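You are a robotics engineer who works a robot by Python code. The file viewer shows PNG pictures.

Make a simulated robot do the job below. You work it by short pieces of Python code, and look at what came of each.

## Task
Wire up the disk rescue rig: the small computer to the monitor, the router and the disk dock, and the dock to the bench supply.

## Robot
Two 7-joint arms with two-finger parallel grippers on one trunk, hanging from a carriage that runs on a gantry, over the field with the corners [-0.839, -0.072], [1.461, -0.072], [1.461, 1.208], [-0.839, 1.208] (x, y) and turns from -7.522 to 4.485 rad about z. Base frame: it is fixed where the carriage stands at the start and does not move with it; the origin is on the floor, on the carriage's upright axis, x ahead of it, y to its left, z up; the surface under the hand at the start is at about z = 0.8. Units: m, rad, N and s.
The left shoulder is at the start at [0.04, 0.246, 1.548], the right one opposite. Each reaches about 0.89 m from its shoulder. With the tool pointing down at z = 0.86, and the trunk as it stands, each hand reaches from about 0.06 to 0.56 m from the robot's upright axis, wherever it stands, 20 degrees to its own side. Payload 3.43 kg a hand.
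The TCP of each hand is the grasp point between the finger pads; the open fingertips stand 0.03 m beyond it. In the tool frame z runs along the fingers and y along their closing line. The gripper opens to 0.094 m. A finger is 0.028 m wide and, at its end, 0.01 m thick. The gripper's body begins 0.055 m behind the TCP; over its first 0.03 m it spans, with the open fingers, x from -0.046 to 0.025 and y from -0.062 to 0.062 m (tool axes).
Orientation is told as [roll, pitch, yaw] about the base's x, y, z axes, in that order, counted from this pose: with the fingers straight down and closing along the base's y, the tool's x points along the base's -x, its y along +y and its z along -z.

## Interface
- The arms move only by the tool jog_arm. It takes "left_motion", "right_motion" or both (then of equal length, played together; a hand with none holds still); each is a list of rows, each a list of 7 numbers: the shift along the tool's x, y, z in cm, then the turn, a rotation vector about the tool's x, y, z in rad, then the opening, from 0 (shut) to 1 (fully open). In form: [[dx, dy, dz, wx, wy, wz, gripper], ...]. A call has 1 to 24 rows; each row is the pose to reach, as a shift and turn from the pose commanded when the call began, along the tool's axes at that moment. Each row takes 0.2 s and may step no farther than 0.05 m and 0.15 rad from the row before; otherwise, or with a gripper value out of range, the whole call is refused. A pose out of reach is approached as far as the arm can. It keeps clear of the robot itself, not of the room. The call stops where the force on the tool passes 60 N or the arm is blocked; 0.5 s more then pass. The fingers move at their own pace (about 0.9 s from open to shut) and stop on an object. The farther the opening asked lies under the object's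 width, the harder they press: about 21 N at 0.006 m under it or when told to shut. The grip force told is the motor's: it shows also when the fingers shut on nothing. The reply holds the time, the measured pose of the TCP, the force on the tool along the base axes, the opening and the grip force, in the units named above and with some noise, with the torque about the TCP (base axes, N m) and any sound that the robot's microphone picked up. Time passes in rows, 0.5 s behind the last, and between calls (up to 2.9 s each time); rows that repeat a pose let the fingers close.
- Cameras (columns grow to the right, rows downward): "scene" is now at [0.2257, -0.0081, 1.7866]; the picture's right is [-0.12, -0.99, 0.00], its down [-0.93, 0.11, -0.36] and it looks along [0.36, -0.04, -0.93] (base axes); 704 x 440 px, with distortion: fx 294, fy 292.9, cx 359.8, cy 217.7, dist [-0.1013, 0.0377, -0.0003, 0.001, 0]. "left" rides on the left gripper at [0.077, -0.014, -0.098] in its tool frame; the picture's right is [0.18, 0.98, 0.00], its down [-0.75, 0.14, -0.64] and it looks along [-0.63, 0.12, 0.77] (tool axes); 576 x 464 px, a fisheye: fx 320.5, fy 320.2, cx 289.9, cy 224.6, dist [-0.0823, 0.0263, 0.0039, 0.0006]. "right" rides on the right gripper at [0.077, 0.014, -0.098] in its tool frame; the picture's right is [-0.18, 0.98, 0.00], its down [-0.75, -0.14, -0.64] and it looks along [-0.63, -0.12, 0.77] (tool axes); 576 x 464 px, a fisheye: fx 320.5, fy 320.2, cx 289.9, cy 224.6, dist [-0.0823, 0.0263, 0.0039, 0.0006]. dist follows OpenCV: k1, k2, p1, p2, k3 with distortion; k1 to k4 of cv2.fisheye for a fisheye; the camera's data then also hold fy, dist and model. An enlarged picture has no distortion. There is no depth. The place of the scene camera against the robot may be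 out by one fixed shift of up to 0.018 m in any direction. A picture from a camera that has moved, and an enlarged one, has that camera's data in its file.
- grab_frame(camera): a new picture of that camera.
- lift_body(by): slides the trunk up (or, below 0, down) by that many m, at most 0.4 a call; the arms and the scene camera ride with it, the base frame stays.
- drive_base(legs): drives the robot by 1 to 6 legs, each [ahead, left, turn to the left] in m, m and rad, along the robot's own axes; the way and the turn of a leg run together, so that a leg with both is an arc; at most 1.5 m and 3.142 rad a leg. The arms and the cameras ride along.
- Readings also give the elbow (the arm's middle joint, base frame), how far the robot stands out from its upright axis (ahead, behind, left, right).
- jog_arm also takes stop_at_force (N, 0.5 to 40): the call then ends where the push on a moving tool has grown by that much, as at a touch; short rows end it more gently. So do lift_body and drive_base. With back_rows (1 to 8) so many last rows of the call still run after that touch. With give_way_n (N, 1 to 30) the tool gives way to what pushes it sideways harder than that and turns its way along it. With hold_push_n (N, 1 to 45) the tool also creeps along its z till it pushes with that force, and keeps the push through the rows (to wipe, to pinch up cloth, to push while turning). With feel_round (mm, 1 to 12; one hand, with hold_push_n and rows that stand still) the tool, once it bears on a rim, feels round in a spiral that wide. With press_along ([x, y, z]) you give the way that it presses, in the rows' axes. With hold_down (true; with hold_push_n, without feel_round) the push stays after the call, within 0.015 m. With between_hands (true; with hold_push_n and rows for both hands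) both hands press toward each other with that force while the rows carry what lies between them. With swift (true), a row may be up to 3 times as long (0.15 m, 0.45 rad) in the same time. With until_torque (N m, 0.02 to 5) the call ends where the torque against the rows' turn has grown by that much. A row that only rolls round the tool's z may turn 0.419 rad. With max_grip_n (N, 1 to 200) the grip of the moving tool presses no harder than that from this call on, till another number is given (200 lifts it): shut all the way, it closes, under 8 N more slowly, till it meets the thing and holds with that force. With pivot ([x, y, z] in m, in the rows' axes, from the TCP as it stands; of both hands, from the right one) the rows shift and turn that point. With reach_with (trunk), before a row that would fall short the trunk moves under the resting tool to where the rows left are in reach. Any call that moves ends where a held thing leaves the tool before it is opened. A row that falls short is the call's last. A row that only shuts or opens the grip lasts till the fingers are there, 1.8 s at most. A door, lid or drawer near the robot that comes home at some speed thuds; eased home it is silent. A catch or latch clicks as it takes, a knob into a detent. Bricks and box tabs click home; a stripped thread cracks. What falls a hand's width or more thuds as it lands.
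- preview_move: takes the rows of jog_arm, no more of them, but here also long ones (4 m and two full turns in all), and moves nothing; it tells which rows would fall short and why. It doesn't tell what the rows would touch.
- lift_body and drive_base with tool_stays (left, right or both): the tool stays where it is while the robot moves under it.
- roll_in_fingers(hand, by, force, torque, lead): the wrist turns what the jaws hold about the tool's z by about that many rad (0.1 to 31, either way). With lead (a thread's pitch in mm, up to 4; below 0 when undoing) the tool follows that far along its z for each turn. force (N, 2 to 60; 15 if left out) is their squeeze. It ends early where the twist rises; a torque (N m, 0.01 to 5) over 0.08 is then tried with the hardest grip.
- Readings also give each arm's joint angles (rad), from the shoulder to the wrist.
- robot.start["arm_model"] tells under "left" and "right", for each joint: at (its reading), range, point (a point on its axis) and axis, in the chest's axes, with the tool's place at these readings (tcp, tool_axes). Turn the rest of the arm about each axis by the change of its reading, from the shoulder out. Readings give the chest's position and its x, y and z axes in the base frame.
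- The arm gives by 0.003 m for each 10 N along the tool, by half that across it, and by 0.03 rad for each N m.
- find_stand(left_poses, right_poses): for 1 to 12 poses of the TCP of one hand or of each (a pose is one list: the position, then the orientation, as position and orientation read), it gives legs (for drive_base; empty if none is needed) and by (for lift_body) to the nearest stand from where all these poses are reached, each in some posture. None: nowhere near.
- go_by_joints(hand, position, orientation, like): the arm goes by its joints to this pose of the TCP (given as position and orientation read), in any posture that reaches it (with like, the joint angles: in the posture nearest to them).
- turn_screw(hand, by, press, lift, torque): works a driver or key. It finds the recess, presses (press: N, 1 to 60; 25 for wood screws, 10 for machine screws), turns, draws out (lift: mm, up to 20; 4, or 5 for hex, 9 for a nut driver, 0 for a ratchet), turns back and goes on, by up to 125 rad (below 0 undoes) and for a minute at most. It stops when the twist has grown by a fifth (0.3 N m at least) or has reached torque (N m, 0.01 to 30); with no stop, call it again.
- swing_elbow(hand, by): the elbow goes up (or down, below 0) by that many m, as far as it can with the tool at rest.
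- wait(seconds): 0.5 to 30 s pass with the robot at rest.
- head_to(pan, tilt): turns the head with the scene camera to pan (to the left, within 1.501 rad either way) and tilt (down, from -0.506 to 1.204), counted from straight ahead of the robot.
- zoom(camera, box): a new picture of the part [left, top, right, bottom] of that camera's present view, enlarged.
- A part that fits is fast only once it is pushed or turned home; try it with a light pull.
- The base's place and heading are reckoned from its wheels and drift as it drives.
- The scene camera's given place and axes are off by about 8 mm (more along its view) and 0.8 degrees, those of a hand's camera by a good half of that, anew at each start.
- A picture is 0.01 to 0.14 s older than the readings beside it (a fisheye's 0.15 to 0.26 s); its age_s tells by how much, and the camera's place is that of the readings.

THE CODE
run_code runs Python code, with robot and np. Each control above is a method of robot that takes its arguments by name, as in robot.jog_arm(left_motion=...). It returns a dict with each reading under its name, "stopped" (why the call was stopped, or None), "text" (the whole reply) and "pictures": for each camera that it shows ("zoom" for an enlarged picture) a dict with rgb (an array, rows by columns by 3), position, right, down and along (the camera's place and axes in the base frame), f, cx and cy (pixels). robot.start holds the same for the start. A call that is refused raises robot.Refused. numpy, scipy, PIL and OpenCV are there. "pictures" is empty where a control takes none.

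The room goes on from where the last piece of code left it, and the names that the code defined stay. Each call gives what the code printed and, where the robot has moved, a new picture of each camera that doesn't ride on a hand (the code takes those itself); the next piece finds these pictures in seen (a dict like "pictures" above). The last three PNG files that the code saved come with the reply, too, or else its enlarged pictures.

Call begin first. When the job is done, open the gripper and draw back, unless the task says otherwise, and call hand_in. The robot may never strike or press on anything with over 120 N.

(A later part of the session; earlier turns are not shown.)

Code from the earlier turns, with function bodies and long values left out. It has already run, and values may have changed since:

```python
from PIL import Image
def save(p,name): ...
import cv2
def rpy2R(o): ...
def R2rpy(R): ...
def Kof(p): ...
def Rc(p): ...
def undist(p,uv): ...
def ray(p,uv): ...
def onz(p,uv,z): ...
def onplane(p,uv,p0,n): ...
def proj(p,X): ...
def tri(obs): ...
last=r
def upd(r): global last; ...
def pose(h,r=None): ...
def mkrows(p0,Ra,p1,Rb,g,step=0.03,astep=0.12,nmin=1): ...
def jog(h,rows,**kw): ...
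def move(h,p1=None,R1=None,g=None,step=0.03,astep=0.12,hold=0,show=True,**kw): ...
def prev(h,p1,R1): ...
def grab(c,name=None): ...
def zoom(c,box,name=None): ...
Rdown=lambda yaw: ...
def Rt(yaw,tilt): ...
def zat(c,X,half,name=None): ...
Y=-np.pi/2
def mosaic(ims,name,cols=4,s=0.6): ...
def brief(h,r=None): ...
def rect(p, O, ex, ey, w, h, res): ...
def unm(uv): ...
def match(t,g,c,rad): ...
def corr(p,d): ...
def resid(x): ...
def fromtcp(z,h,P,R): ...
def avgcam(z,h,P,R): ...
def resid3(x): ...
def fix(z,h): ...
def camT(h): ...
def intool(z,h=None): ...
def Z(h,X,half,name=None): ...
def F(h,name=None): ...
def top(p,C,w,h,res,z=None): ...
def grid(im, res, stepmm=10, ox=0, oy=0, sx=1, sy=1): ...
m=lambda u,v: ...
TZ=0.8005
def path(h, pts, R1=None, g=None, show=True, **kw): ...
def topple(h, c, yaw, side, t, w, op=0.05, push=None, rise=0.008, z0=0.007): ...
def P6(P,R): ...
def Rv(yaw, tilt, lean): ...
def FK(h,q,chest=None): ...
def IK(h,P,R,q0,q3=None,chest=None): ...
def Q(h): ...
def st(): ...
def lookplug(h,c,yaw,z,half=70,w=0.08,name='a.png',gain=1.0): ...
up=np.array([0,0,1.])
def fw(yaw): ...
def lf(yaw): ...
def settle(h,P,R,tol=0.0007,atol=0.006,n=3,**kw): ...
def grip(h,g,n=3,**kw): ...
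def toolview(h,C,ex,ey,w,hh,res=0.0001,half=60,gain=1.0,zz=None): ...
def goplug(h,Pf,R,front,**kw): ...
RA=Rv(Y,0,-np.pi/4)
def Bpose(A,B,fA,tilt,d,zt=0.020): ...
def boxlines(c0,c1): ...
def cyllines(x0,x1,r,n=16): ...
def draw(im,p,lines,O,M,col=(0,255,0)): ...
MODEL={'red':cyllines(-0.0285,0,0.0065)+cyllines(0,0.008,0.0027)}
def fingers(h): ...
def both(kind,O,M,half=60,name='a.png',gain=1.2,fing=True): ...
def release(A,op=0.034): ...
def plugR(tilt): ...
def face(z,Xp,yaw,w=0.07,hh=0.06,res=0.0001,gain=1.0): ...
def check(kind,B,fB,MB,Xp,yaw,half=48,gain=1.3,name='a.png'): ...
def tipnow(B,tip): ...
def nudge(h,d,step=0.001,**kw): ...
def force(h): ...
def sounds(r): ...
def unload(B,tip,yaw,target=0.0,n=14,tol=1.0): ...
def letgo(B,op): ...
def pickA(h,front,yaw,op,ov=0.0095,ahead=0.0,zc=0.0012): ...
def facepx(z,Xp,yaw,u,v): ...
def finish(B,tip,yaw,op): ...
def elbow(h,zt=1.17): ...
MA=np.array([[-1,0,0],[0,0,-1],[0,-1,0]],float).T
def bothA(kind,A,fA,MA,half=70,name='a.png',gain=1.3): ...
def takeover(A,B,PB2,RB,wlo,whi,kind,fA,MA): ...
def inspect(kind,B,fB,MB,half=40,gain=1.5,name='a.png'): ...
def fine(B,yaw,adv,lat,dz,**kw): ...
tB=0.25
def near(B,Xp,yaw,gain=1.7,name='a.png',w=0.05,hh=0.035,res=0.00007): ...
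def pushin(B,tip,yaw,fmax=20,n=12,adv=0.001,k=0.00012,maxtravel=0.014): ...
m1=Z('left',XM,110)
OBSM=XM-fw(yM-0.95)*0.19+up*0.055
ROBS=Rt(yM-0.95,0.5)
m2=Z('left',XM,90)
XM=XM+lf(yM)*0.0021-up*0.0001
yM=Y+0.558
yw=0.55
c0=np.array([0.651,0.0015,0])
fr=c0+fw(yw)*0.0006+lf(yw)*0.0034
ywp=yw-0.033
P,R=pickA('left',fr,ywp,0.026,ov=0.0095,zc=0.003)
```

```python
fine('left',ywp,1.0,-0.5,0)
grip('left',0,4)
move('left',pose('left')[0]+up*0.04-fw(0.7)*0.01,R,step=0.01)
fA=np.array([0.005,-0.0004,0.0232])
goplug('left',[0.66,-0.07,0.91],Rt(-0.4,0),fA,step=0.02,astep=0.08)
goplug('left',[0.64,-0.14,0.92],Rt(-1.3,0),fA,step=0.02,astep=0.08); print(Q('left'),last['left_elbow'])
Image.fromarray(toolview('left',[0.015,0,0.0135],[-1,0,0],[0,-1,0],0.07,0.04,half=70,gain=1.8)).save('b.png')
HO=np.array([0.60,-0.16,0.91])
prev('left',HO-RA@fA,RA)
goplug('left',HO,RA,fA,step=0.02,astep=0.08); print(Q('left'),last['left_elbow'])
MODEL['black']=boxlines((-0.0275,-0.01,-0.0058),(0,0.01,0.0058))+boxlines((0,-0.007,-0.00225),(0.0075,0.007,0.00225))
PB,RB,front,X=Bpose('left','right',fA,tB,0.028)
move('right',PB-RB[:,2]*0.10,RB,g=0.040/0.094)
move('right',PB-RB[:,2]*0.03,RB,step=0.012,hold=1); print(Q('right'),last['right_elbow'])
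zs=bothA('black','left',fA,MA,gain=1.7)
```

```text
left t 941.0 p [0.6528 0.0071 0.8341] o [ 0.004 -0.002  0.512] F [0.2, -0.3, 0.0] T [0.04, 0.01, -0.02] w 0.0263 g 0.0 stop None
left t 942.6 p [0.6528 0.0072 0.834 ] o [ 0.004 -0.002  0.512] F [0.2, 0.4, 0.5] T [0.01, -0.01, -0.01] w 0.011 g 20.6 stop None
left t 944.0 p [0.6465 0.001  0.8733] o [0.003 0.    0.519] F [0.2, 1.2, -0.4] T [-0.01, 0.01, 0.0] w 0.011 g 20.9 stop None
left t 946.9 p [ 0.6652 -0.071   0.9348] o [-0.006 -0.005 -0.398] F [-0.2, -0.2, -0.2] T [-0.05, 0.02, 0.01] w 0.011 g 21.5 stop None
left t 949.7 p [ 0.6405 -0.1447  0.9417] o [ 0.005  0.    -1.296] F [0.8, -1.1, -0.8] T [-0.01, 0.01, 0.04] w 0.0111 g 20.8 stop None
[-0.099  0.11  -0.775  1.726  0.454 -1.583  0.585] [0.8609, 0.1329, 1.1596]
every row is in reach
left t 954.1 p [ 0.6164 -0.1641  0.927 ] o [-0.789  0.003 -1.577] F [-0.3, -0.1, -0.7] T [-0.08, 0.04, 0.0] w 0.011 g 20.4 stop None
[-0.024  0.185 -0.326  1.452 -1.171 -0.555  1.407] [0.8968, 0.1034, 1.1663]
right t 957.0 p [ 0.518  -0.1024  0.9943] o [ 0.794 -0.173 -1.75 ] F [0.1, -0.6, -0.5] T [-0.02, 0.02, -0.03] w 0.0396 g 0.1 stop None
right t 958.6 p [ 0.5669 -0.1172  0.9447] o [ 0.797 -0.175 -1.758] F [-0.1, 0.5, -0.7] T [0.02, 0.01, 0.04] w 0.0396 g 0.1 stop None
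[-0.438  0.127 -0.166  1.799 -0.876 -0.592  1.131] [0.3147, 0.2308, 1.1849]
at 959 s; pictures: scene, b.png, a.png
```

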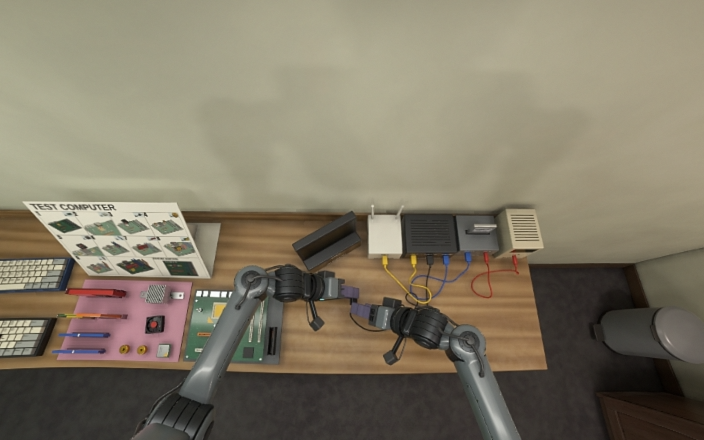

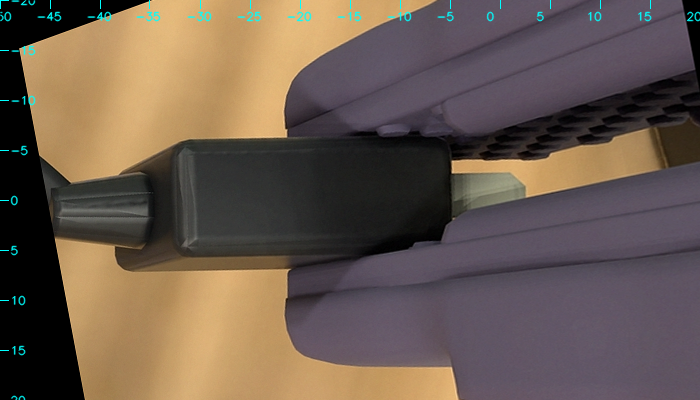

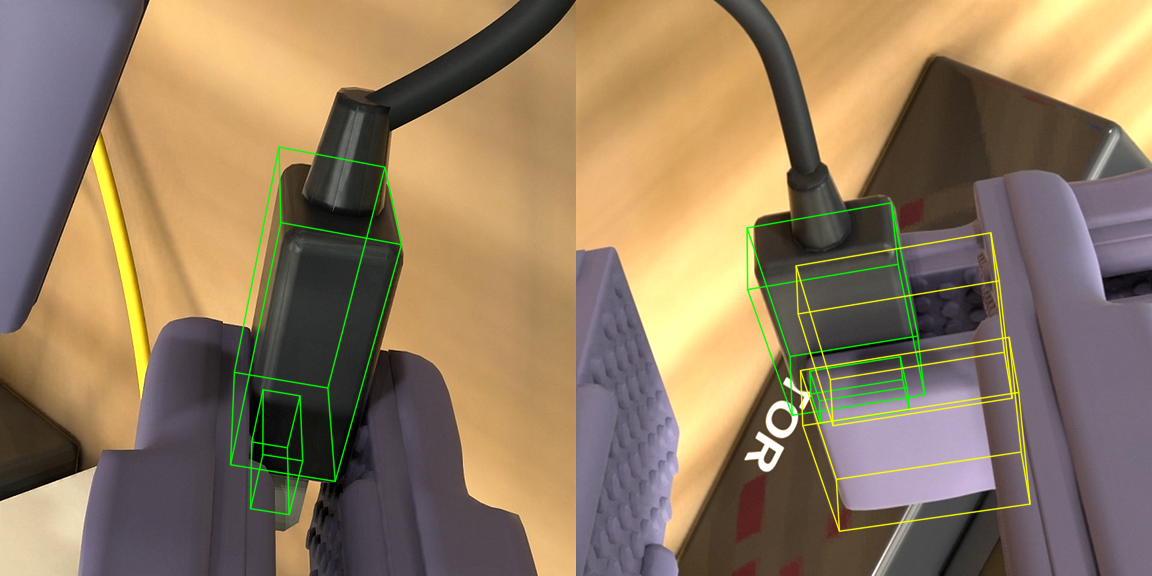

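```python
fB=takeover('left','right',PB+RB[:,1]*0.0008,RB,0.0165,0.022,'black',fA,MA); print(fB)
release('left')
fB[1]=0; tP=tB+0.03; MB=plugR(tP); RI=Rt(yM,tP); tipB=fB+MB[:,0]*0.009
move('left',[0.78,-0.11,0.97],Rt(Y-0.3,0.4),g=1,show=False); elbow('left',1.2)
goplug('right',XM-fw(yM)*0.07+up*0.03,RI,tipB,step=0.02,astep=0.1); print(Q('right'),last['right_elbow'])
move('left',OBSM+[0.0,-0.005,0.0],Rt(yM-1.05,0.5),hold=2); print(Q('left'),last['left_elbow'])
goplug('right',XM-fw(yM)*0.025+up*0.003,RI,tipB,step=0.01,stop_at_force=4,hold=2)
inspect('black','right',fB,MB,name='b.png',gain=1.8)
```

```text
right t 963.1 p [ 0.5879 -0.1268  0.9234] o [ 0.797 -0.176 -1.757] F [-0.3, 0.1, 0.0] T [0.0, -0.02, -0.01] w 0.0396 g 0.1 stop None
left t 963.1 p [ 0.6165 -0.1641  0.9269] o [-0.786  0.004 -1.575] F [0.0, 0.8, -0.7] T [-0.01, -0.01, -0.02] w 0.011 g 20.8 stop None
B front corner in A [0.016  0.0078 0.023 ] front in B [-0.0267 -0.0002  0.0249]
right t 964.3 p [ 0.5879 -0.1271  0.9235] o [ 0.795 -0.165 -1.759] F [0.5, 0.5, 0.2] T [-0.01, -0.01, 0.02] w 0.0276 g 0.1 stop None
right t 965.7 p [ 0.5879 -0.127   0.9235] o [ 0.795 -0.165 -1.759] F [0.2, 0.9, -0.5] T [0.02, 0.02, -0.01] w 0.019 g 20.9 stop None
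left t 965.7 p [ 0.6164 -0.1641  0.9268] o [-0.786  0.004 -1.575] F [-0.4, 0.2, -0.2] T [0.02, -0.01, 0.02] w 0.011 g 20.8 stop None
[-0.0267 -0.0001  0.0248]
left t 966.9 p [ 0.6164 -0.1641  0.9268] o [-0.786  0.004 -1.575] F [0.3, 0.3, 0.2] T [0.0, 0.01, -0.02] w 0.0339 g 0.1 stop None
left t 969.0 p [ 0.6653 -0.1694  0.9766] o [-0.787  0.004 -1.574] F [-0.1, -0.4, -0.3] T [0.0, 0.01, -0.02] w 0.0339 g 0.0 stop None
[-0.562  0.464 -0.37   2.131 -0.11  -1.042  0.382] [0.9817, 0.263, 1.222]
right t 974.8 p [ 0.5995 -0.1905  0.8861] o [-0.003 -0.28  -1.004] F [0.2, 0.8, -0.5] T [-0.02, -0.02, -0.02] w 0.0189 g 21.4 stop None
[ 0.066  0.223 -0.881  1.517 -0.204 -1.112  0.56 ] [0.3011, 0.0719, 1.1691]
left t 976.1 p [ 0.728  -0.1158  0.8961] o [ 0.001 -0.505 -2.055] F [-0.1, -0.1, 0.9] T [0.0, 0.04, 0.02] w 0.0942 g 0.1 stop None
[-0.438  0.429 -0.572  1.852  0.026 -0.757  0.195] [0.9726, 0.2339, 1.2054]
right t 978.6 p [ 0.6236 -0.2276  0.8595] o [-0.002 -0.283 -1.015] F [-0.1, -0.4, -0.2] T [0.0, -0.02, -0.01] w 0.0189 g 21.1 stop None
at 979 s; pictures: scene, a.png, b.png
```

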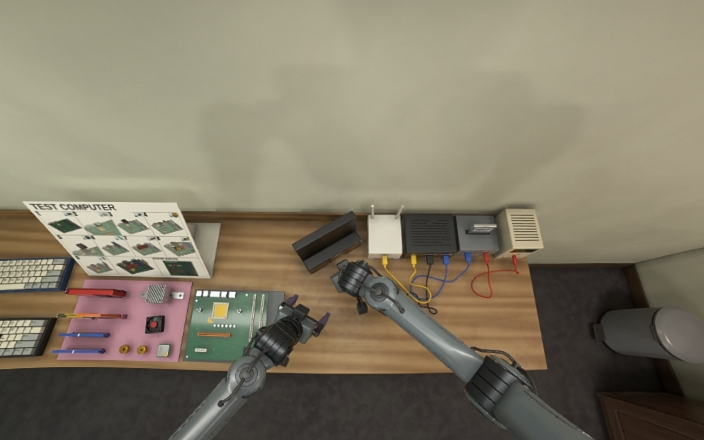

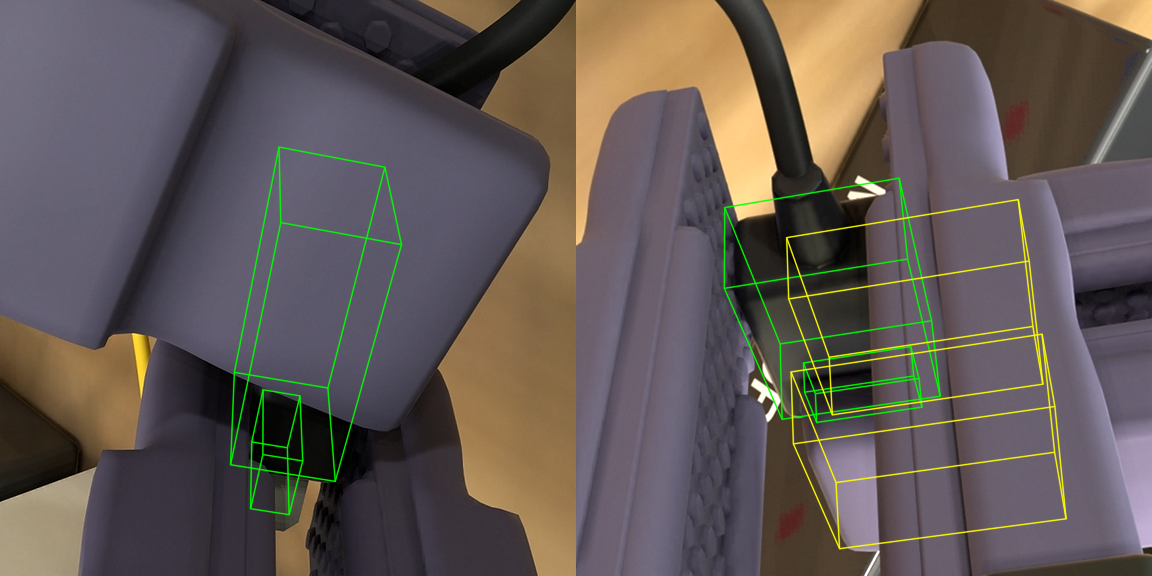

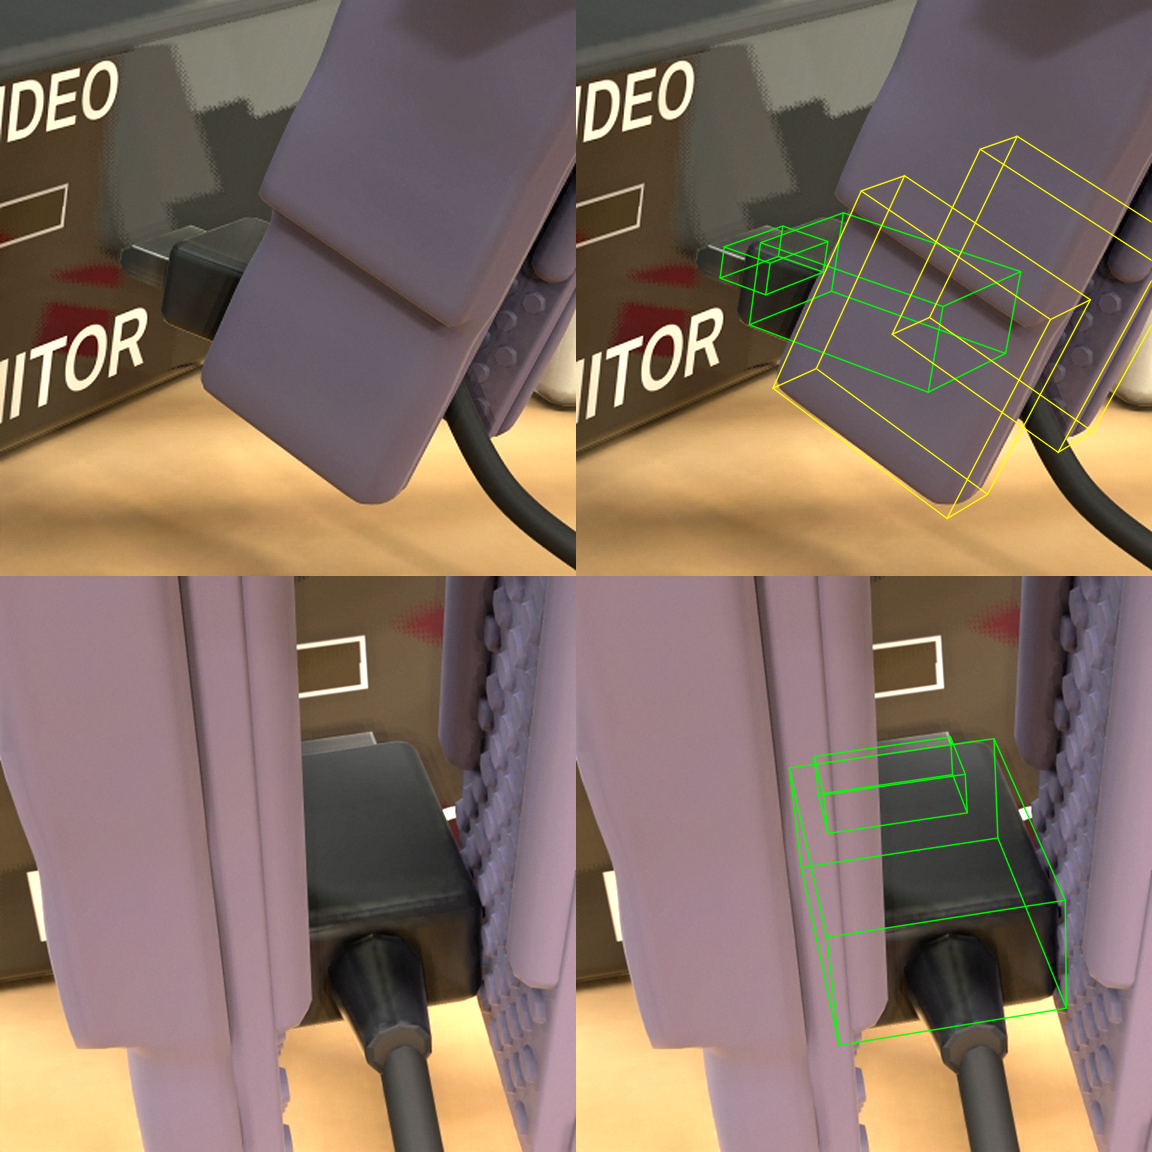

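```python
goplug('right',XM-fw(yM)*0.008+up*0.0,RI,tipB,step=0.004,stop_at_force=3,hold=2); print(tipnow('right',tipB))
near('right',XM,yM,w=0.06,hh=0.04,gain=1.8)
```

```text
right t 980.2 p [ 0.6329 -0.2419  0.8568] o [ 0.002 -0.276 -1.011] F [0.5, 0.1, 0.3] T [0.0, 0.01, 0.01] w 0.0189 g 21.1 stop None
[ 0.6549 -0.277   0.8402]
left per mm advance: lateral 1.34 up 0.57 dist 0.176
right per mm advance: lateral 0.11 up 0.58 dist 0.150
at 980 s; pictures: scene, a.png
```

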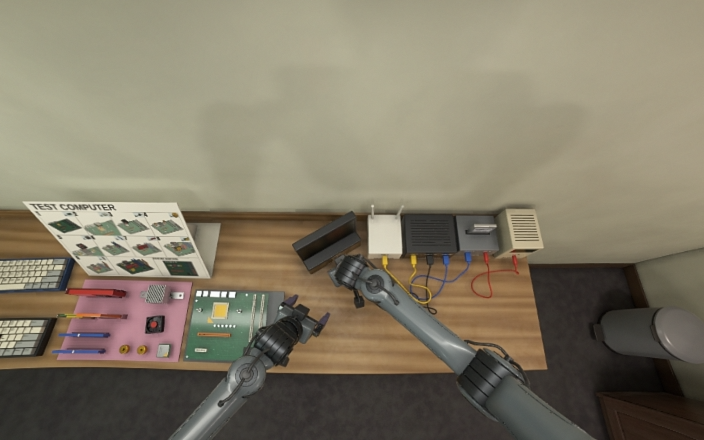

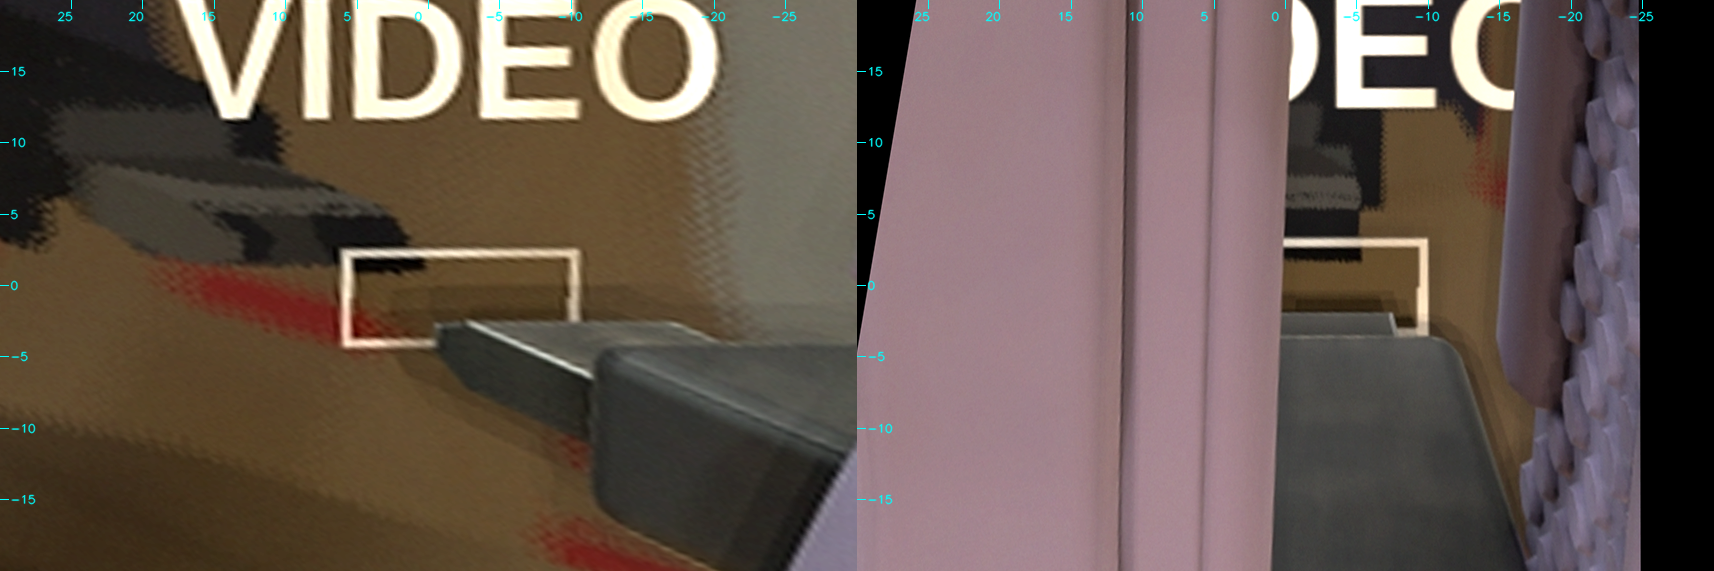

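```python
fine('right',yM,3.0,-2.4,-0.3,stop_at_force=3)
near('right',XM,yM,gain=1.8)
```

```text
right t 981.6 p [ 0.6309 -0.2451  0.857 ] o [ 0.002 -0.276 -1.011] F [0.5, -0.1, -0.6] T [-0.02, 0.04, 0.02] w 0.0189 g 21.2 stop None
left per mm advance: lateral 1.34 up 0.57 dist 0.175
right per mm advance: lateral 0.09 up 0.58 dist 0.148
at 982 s; pictures: scene, a.png
```

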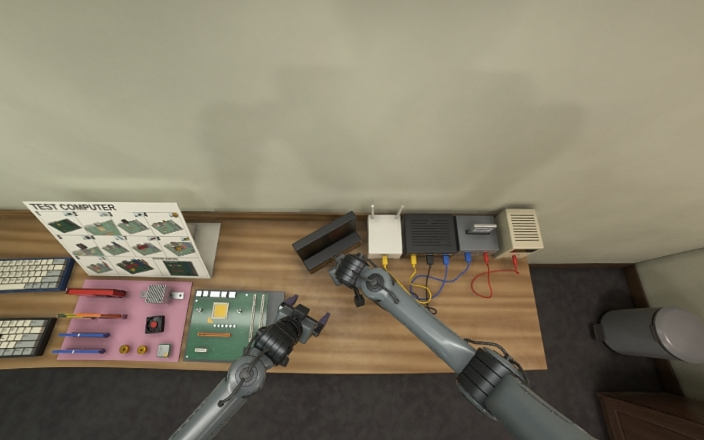

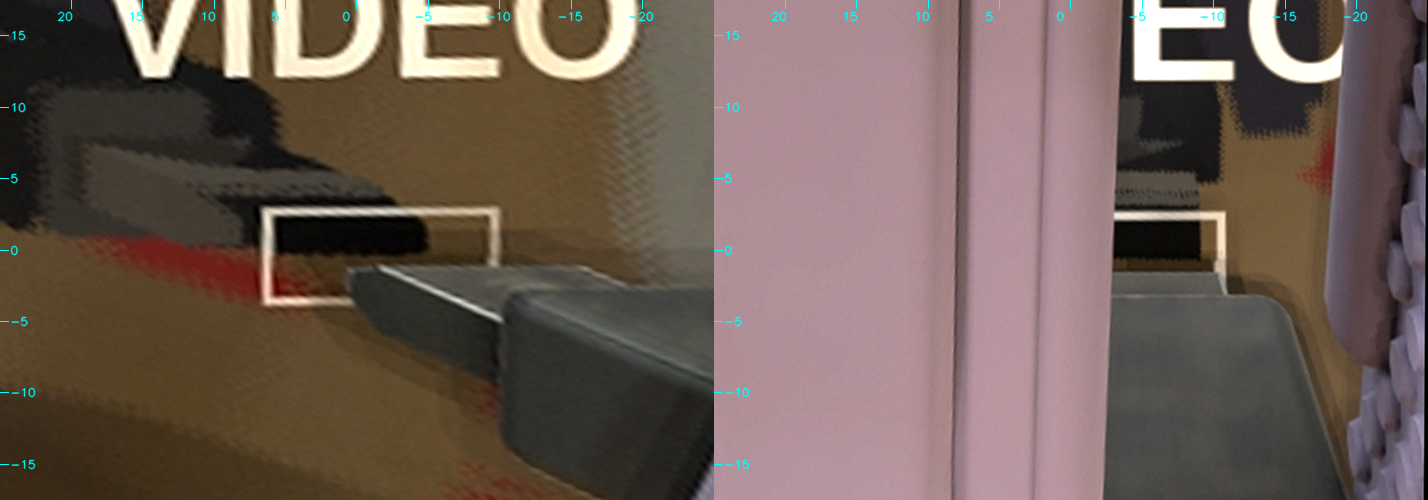

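```python
fine('right',yM,6.8,-0.2,0,stop_at_force=4); print(force('right'),tipnow('right',tipB))
near('right',XM,yM,gain=1.8)
```

```text
right t 983.6 p [ 0.6345 -0.249   0.8574] o [ 0.002 -0.274 -1.011] F [-2.2, 2.4, 1.6] T [-0.03, -0.05, -0.02] w 0.0189 g 20.6 stop None
(array([-1.4,  3.2,  0.6]), array([-0.01, -0.03, -0.02])) [ 0.6565 -0.284   0.8407]
left per mm advance: lateral 1.34 up 0.57 dist 0.176
right per mm advance: lateral 0.10 up 0.61 dist 0.142
at 984 s; pictures: scene, a.png
```

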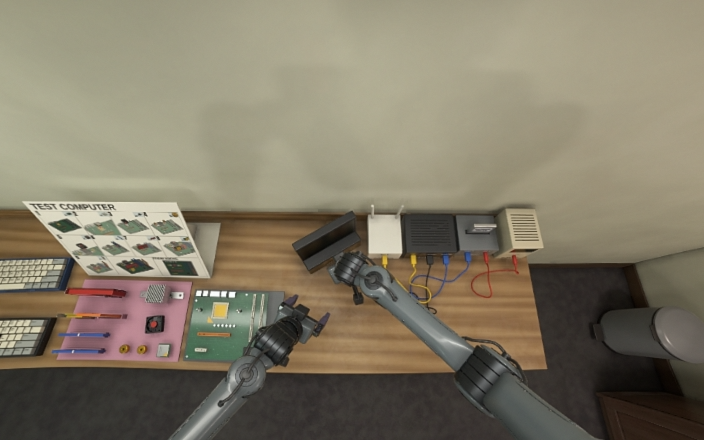

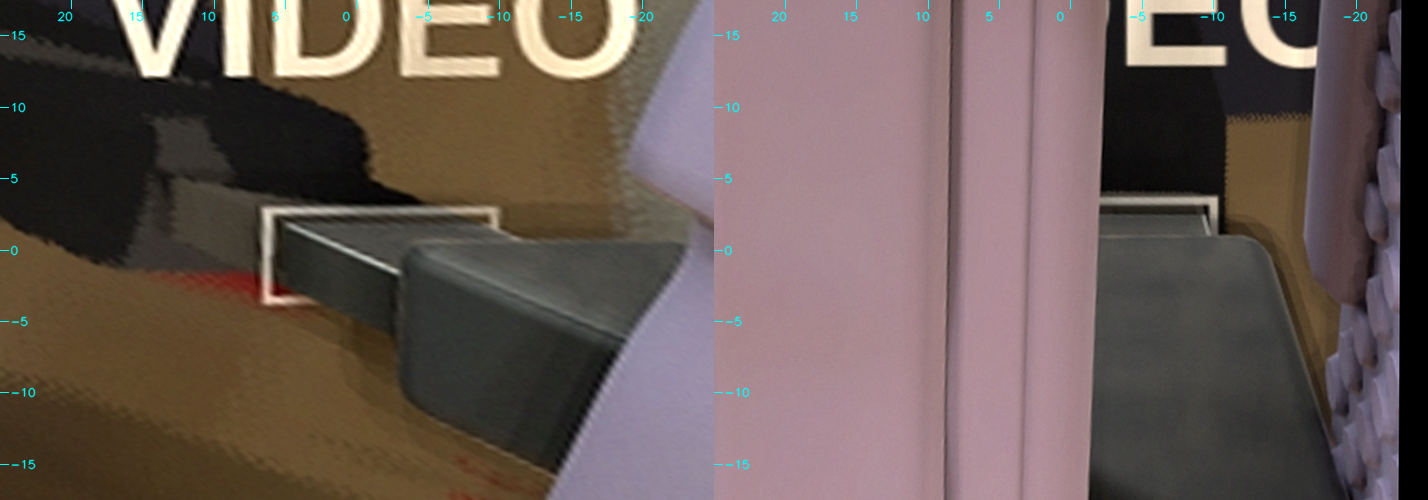

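```python
pushin('right',tipB,yM,fmax=17,n=24,adv=0.0013,k=0.00015,maxtravel=0.0105)
near('right',XM,yM,gain=1.8)
```

```text
0 push 4.8 side -0.1 up 0.6 T [-0.04  0.01  0.02] travel 0.5 w 0.0189 []
1 push 6.6 side -0.9 up 2.3 T [-0.06  0.01  0.  ] travel 2.4 w 0.0189 []
2 push 6.3 side -1.1 up 3.5 T [-0.02  0.02 -0.03] travel 2.8 w 0.0189 []
3 push 8.9 side 0.5 up 1.5 T [0.05 0.03 0.04] travel 3.0 w 0.0189 []
4 push 9.7 side 0.7 up 1.9 T [ 0.07  0.04 -0.01] travel 3.4 w 0.0189 []
5 push 10.3 side 0.2 up 3.0 T [0.08 0.02 0.02] travel 3.8 w 0.0189 []
6 push 11.0 side -0.1 up 1.5 T [ 0.13  0.09 -0.02] travel 5.2 w 0.0189 []
7 push 8.7 side 0.2 up 0.0 T [0.1  0.08 0.03] travel 6.7 w 0.0189 ['heard: snap']
8 push 9.1 side 1.3 up 2.1 T [0.1  0.04 0.01] travel 7.2 w 0.0189 []
9 push 9.6 side 0.3 up 1.5 T [0.12 0.04 0.03] travel 7.2 w 0.0189 []
10 push 13.3 side 0.4 up 3.7 T [ 0.14  0.06 -0.03] travel 7.3 w 0.0189 []
11 push 15.4 side 1.0 up 2.2 T [ 0.19  0.09 -0.05] travel 8.4 w 0.0189 []
12 push 10.6 side 0.5 up -0.1 T [0.26 0.15 0.  ] travel 11.6 w 0.0189 []
left per mm advance: lateral 1.32 up 0.56 dist 0.178
right per mm advance: lateral 0.10 up 0.68 dist 0.130
at 1003 s; pictures: scene, a.png
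```

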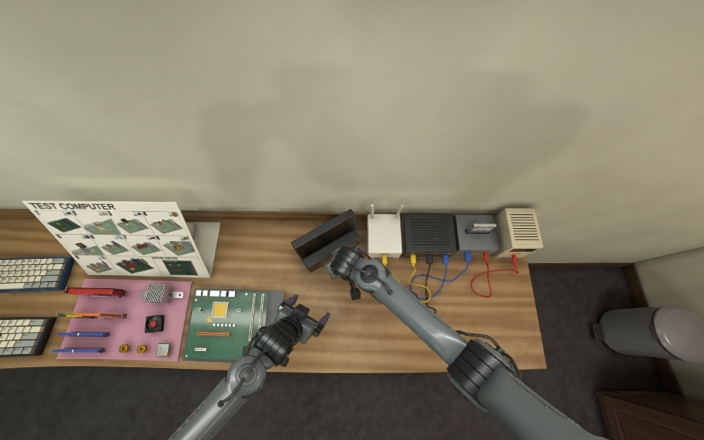

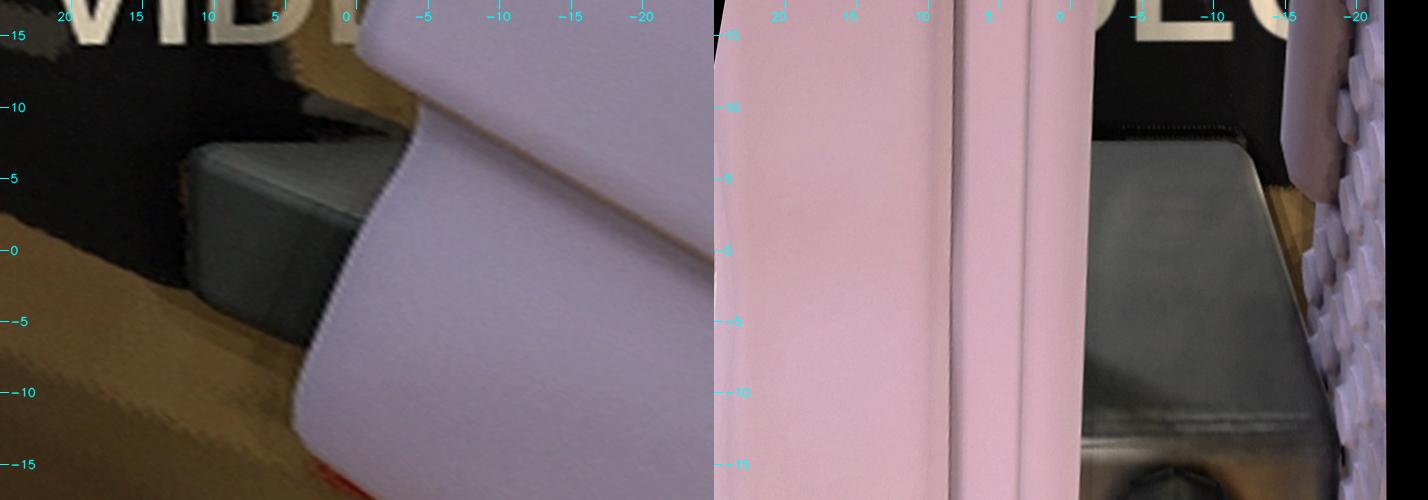

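```python
finish('right',tipB,yM,0.033)
move('right',[0.40,-0.08,1.0],Rt(Y,0.3),g=1,show=False); elbow('right',1.2)
z=Z('left',XM-fw(yM)*0.015,55,'a.png')
zoom('scene',[280,195,560,375],'b.png');
```

```text
push 4.7 side -0.2 up 0.6 tip [ 0.662  -0.2943  0.8415] []
 push 4.4 side -0.7 up -0.4 tip [ 0.662  -0.2943  0.8416] []
 push 0.9 side -1.4 up -2.4 tip [ 0.6621 -0.2943  0.842 ] []
 push 0.7 side 0.3 up -2.1 tip [ 0.662  -0.2943  0.8419] []
 push 1.0 side 0.8 up -1.1 tip [ 0.662  -0.2943  0.842 ] []
 push -2.4 side 0.8 up -0.8 tip [ 0.662  -0.2942  0.842 ] []
 push 1.5 side 2.3 up -1.7 tip [ 0.6621 -0.2944  0.8422] []
 push 4.3 side 1.6 up 0.0 tip [ 0.6626 -0.2948  0.8418] []
 push 3.6 side 0.3 up 0.3 tip [ 0.6624 -0.2948  0.8414] []
 push 1.1 side -1.4 up -2.3 tip [ 0.6626 -0.2949  0.8419] []
 push 1.1 side 0.6 up -1.5 tip [ 0.6625 -0.2947  0.8415] []
right t 1020.8 p [ 0.6406 -0.2612  0.8594] o [ 0.005 -0.28  -1.01 ] F [0.0, 0.5, -0.4] T [-0.03, -0.01, -0.02] w 0.0329 g 0.2 stop None
right t 1023.4 p [ 0.6293 -0.2458  0.9273] o [ 0.005 -0.282 -1.012] F [0.5, 0.6, 0.0] T [-0.01, 0.04, -0.02] w 0.0329 g 0.0 stop None
[-0.642  0.417 -0.469  2.271  0.508 -1.243  0.133] [0.2269, 0.2795, 1.2308]
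at 1027 s; pictures: scene, a.png, b.png
```

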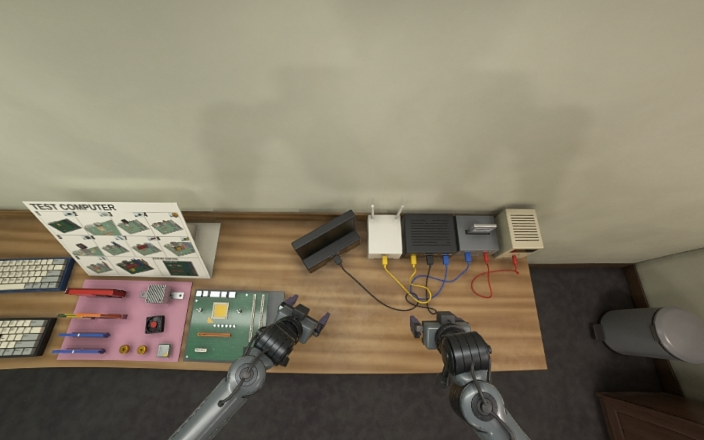

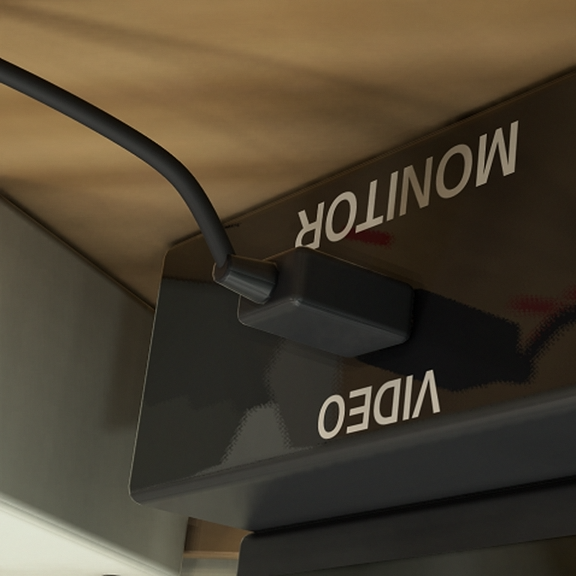

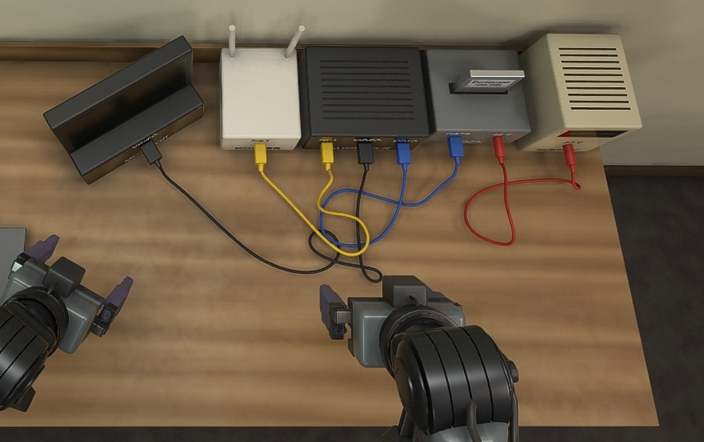

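```python
move('left',[0.80,-0.05,1.0],Rt(Y,0.3),g=1,show=False)
move('right',[0.42,-0.18,0.97],Rt(-0.7,0.1),g=0.2,show=False)
PORTS={'router':[0.505,-0.291],'cNET':[0.412,-0.291],'cVID':[0.360,-0.291],'cDATA':[0.309,-0.291],'dDATA':[0.236,-0.302],'d12':[0.176,-0.302],'sup':[0.080,-0.292]}
ims=[]
for n_,(x_,y_) in PORTS.items():
    r=move('right',[x_+0.02,-0.255,0.965],Rt(-0.05,0.0),hold=2,show=False,stop_at_force=5)
    if r['stopped'] or len(sounds(r)): print(n_,sounds(r))
    z=Z('right',[x_,y_+0.01,0.846],40)
    im=rect(z,[x_,y_+0.012,0.846],[-1,0,0],[0,1,0],0.04,0.05,0.0001)[0]
    im=cv2.convertScaleAbs(im,alpha=1.4); cv2.putText(im,n_,(10,490),0,0.8,(255,255,255),2); ims.append(im)
mosaic(ims,'a.png',cols=4,s=1); brief('right'); print(Q('right'),last['right_elbow'])
```

```text
right t 1057.2 p [ 0.0997 -0.2568  0.9643] o [ 0.006 -0.005 -0.044] F [0.3, -0.9, -0.5] T [0.03, -0.01, 0.0] w 0.0192 g 0.0 stop None
[ 0.183  0.134  0.745  1.365 -0.761 -1.609 -1.506] [0.2874, 0.0297, 1.1787]
at 1057 s; pictures: scene, a.png
```

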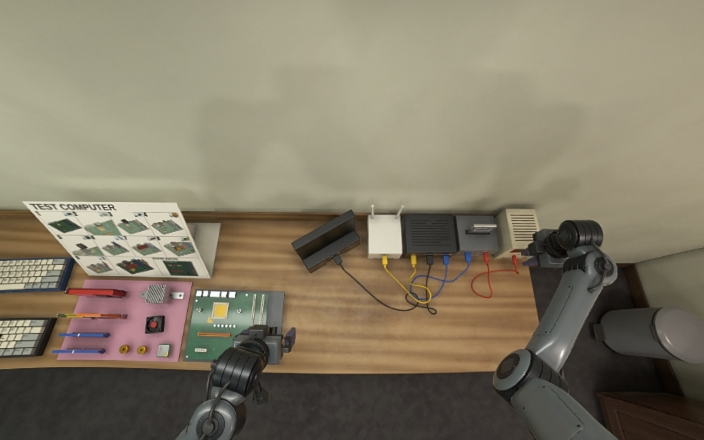

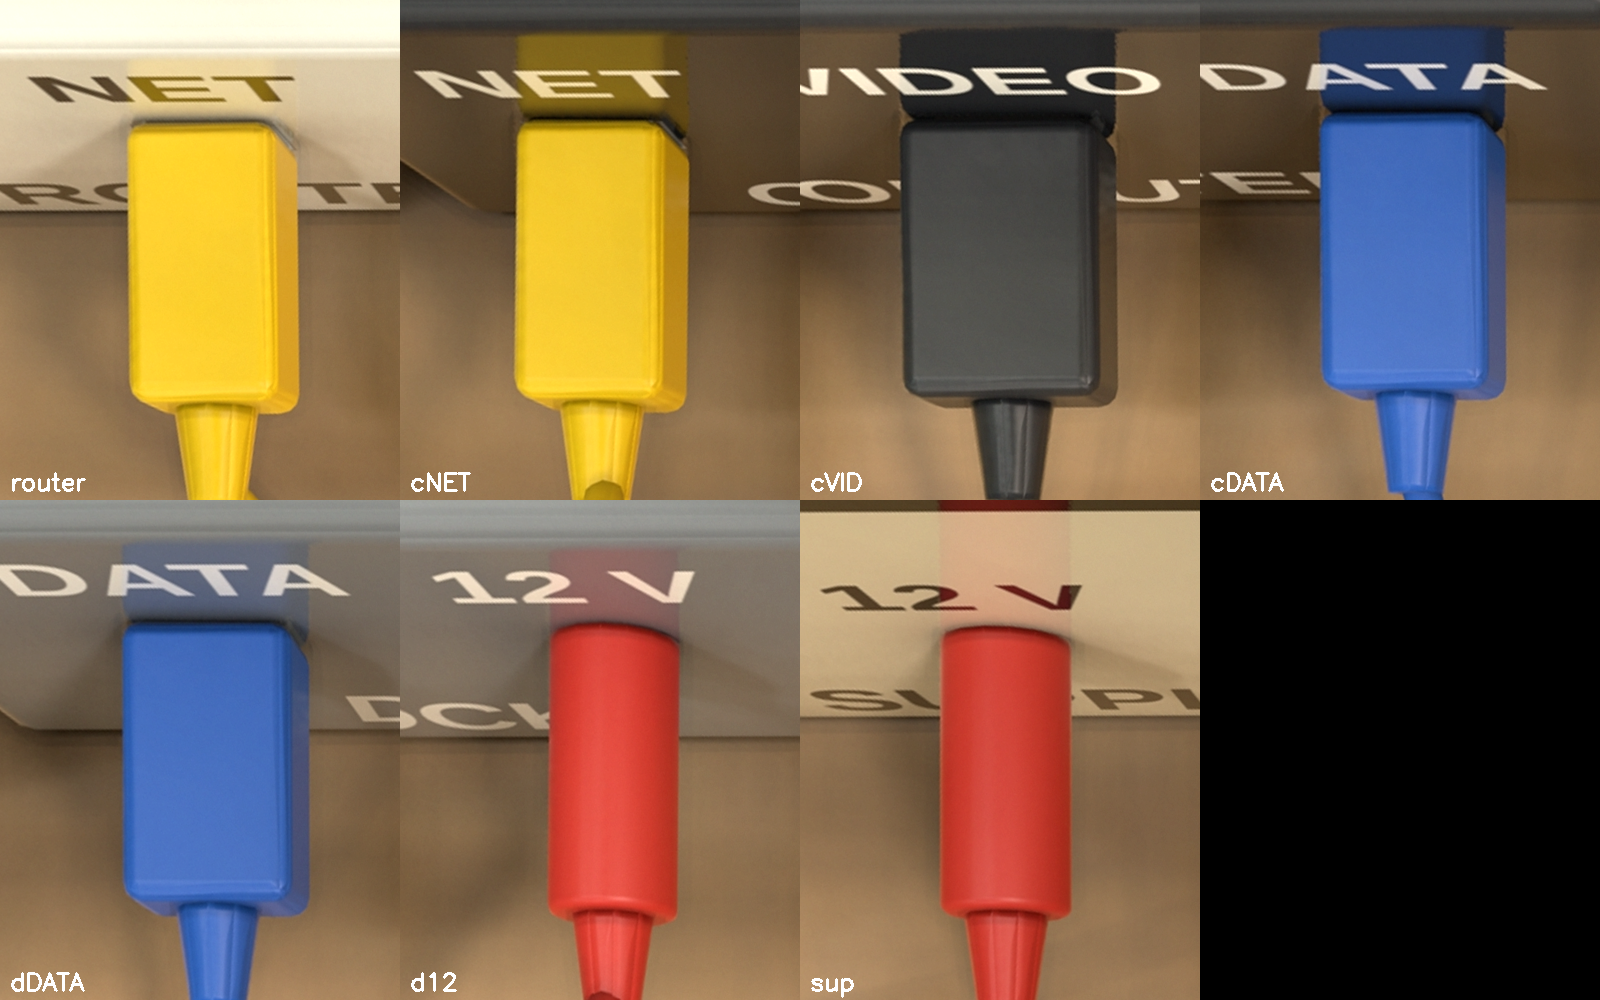

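```python
move('right',[0.15,-0.12,0.99],Rt(-0.8,0.2),show=False)
move('right',[0.22,-0.03,1.0],Rt(Y,0.3),g=1,hold=3)
r=upd(robot.wait(seconds=3)); st()
zoom('scene',[280,195,560,375],'a.png'); zoom('scene',[0,180,300,380],'b.png');
```

```text
right t 1062.5 p [ 0.1851 -0.0742  0.9958] o [-0.008 -0.249 -1.191] F [-0.5, 0.5, -0.2] T [0.04, 0.03, 0.0] w 0.0941 g 0.1 stop None
   >> right hand out of reach, approached as far as the arm can: row 4 (row 4: the arm would meet the robot's body; short by 0.007 m and 0.052 rad)
left t 1065.5 p [ 0.8    -0.0502  0.9999] o [-0.003 -0.302 -1.574] F [0.3, 0.0, -0.4] T [0.0, 0.0, 0.02] w 0.0942 g 0.1 stop None
   q [-0.681  0.534 -0.525  2.293  0.456 -1.189  0.267] elbow [1.002, 0.2891, 1.2481]
right t 1065.5 p [ 0.1851 -0.0743  0.9956] o [-0.008 -0.249 -1.19 ] F [0.4, -0.4, -0.1] T [0.02, 0.0, -0.03] w 0.0941 g 0.1 stop None
   q [-0.206 -0.225  0.628  2.028  1.426 -1.724 -2.44 ] elbow [0.4126, 0.1601, 1.1675]
[0.598, 0.1586, -1.554] [0.5987, 0.1575, 1.4997]
at 1066 s; pictures: scene, a.png, b.png
```

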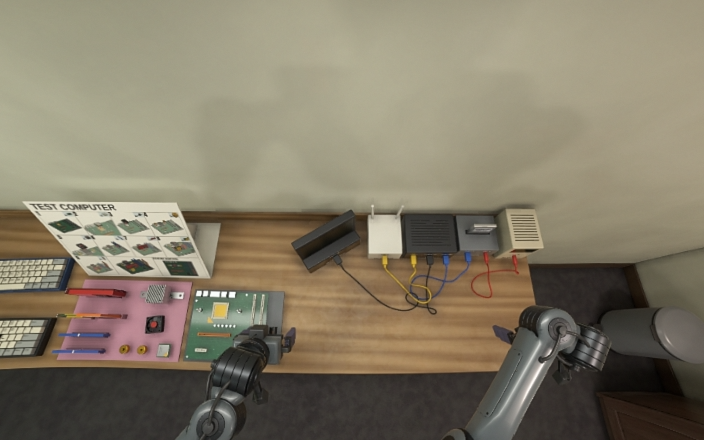

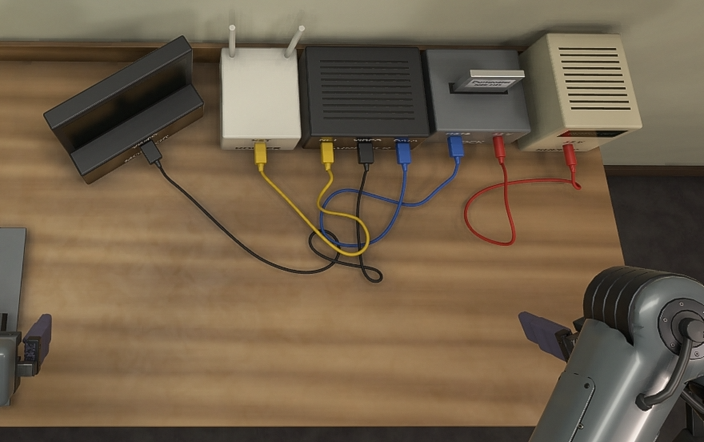

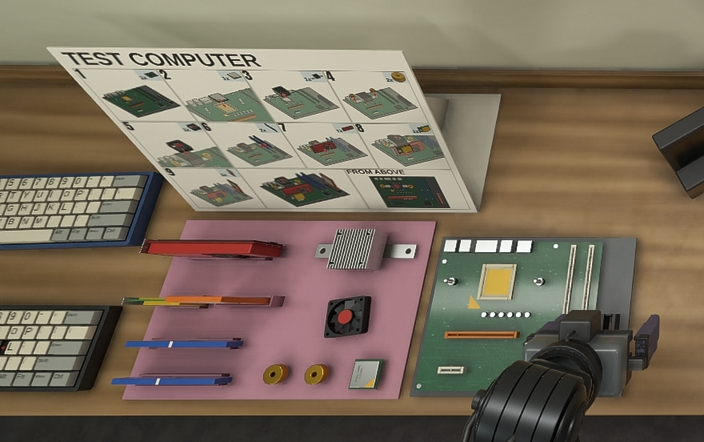

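Request:
hand_in()

```text
Handed in.
```

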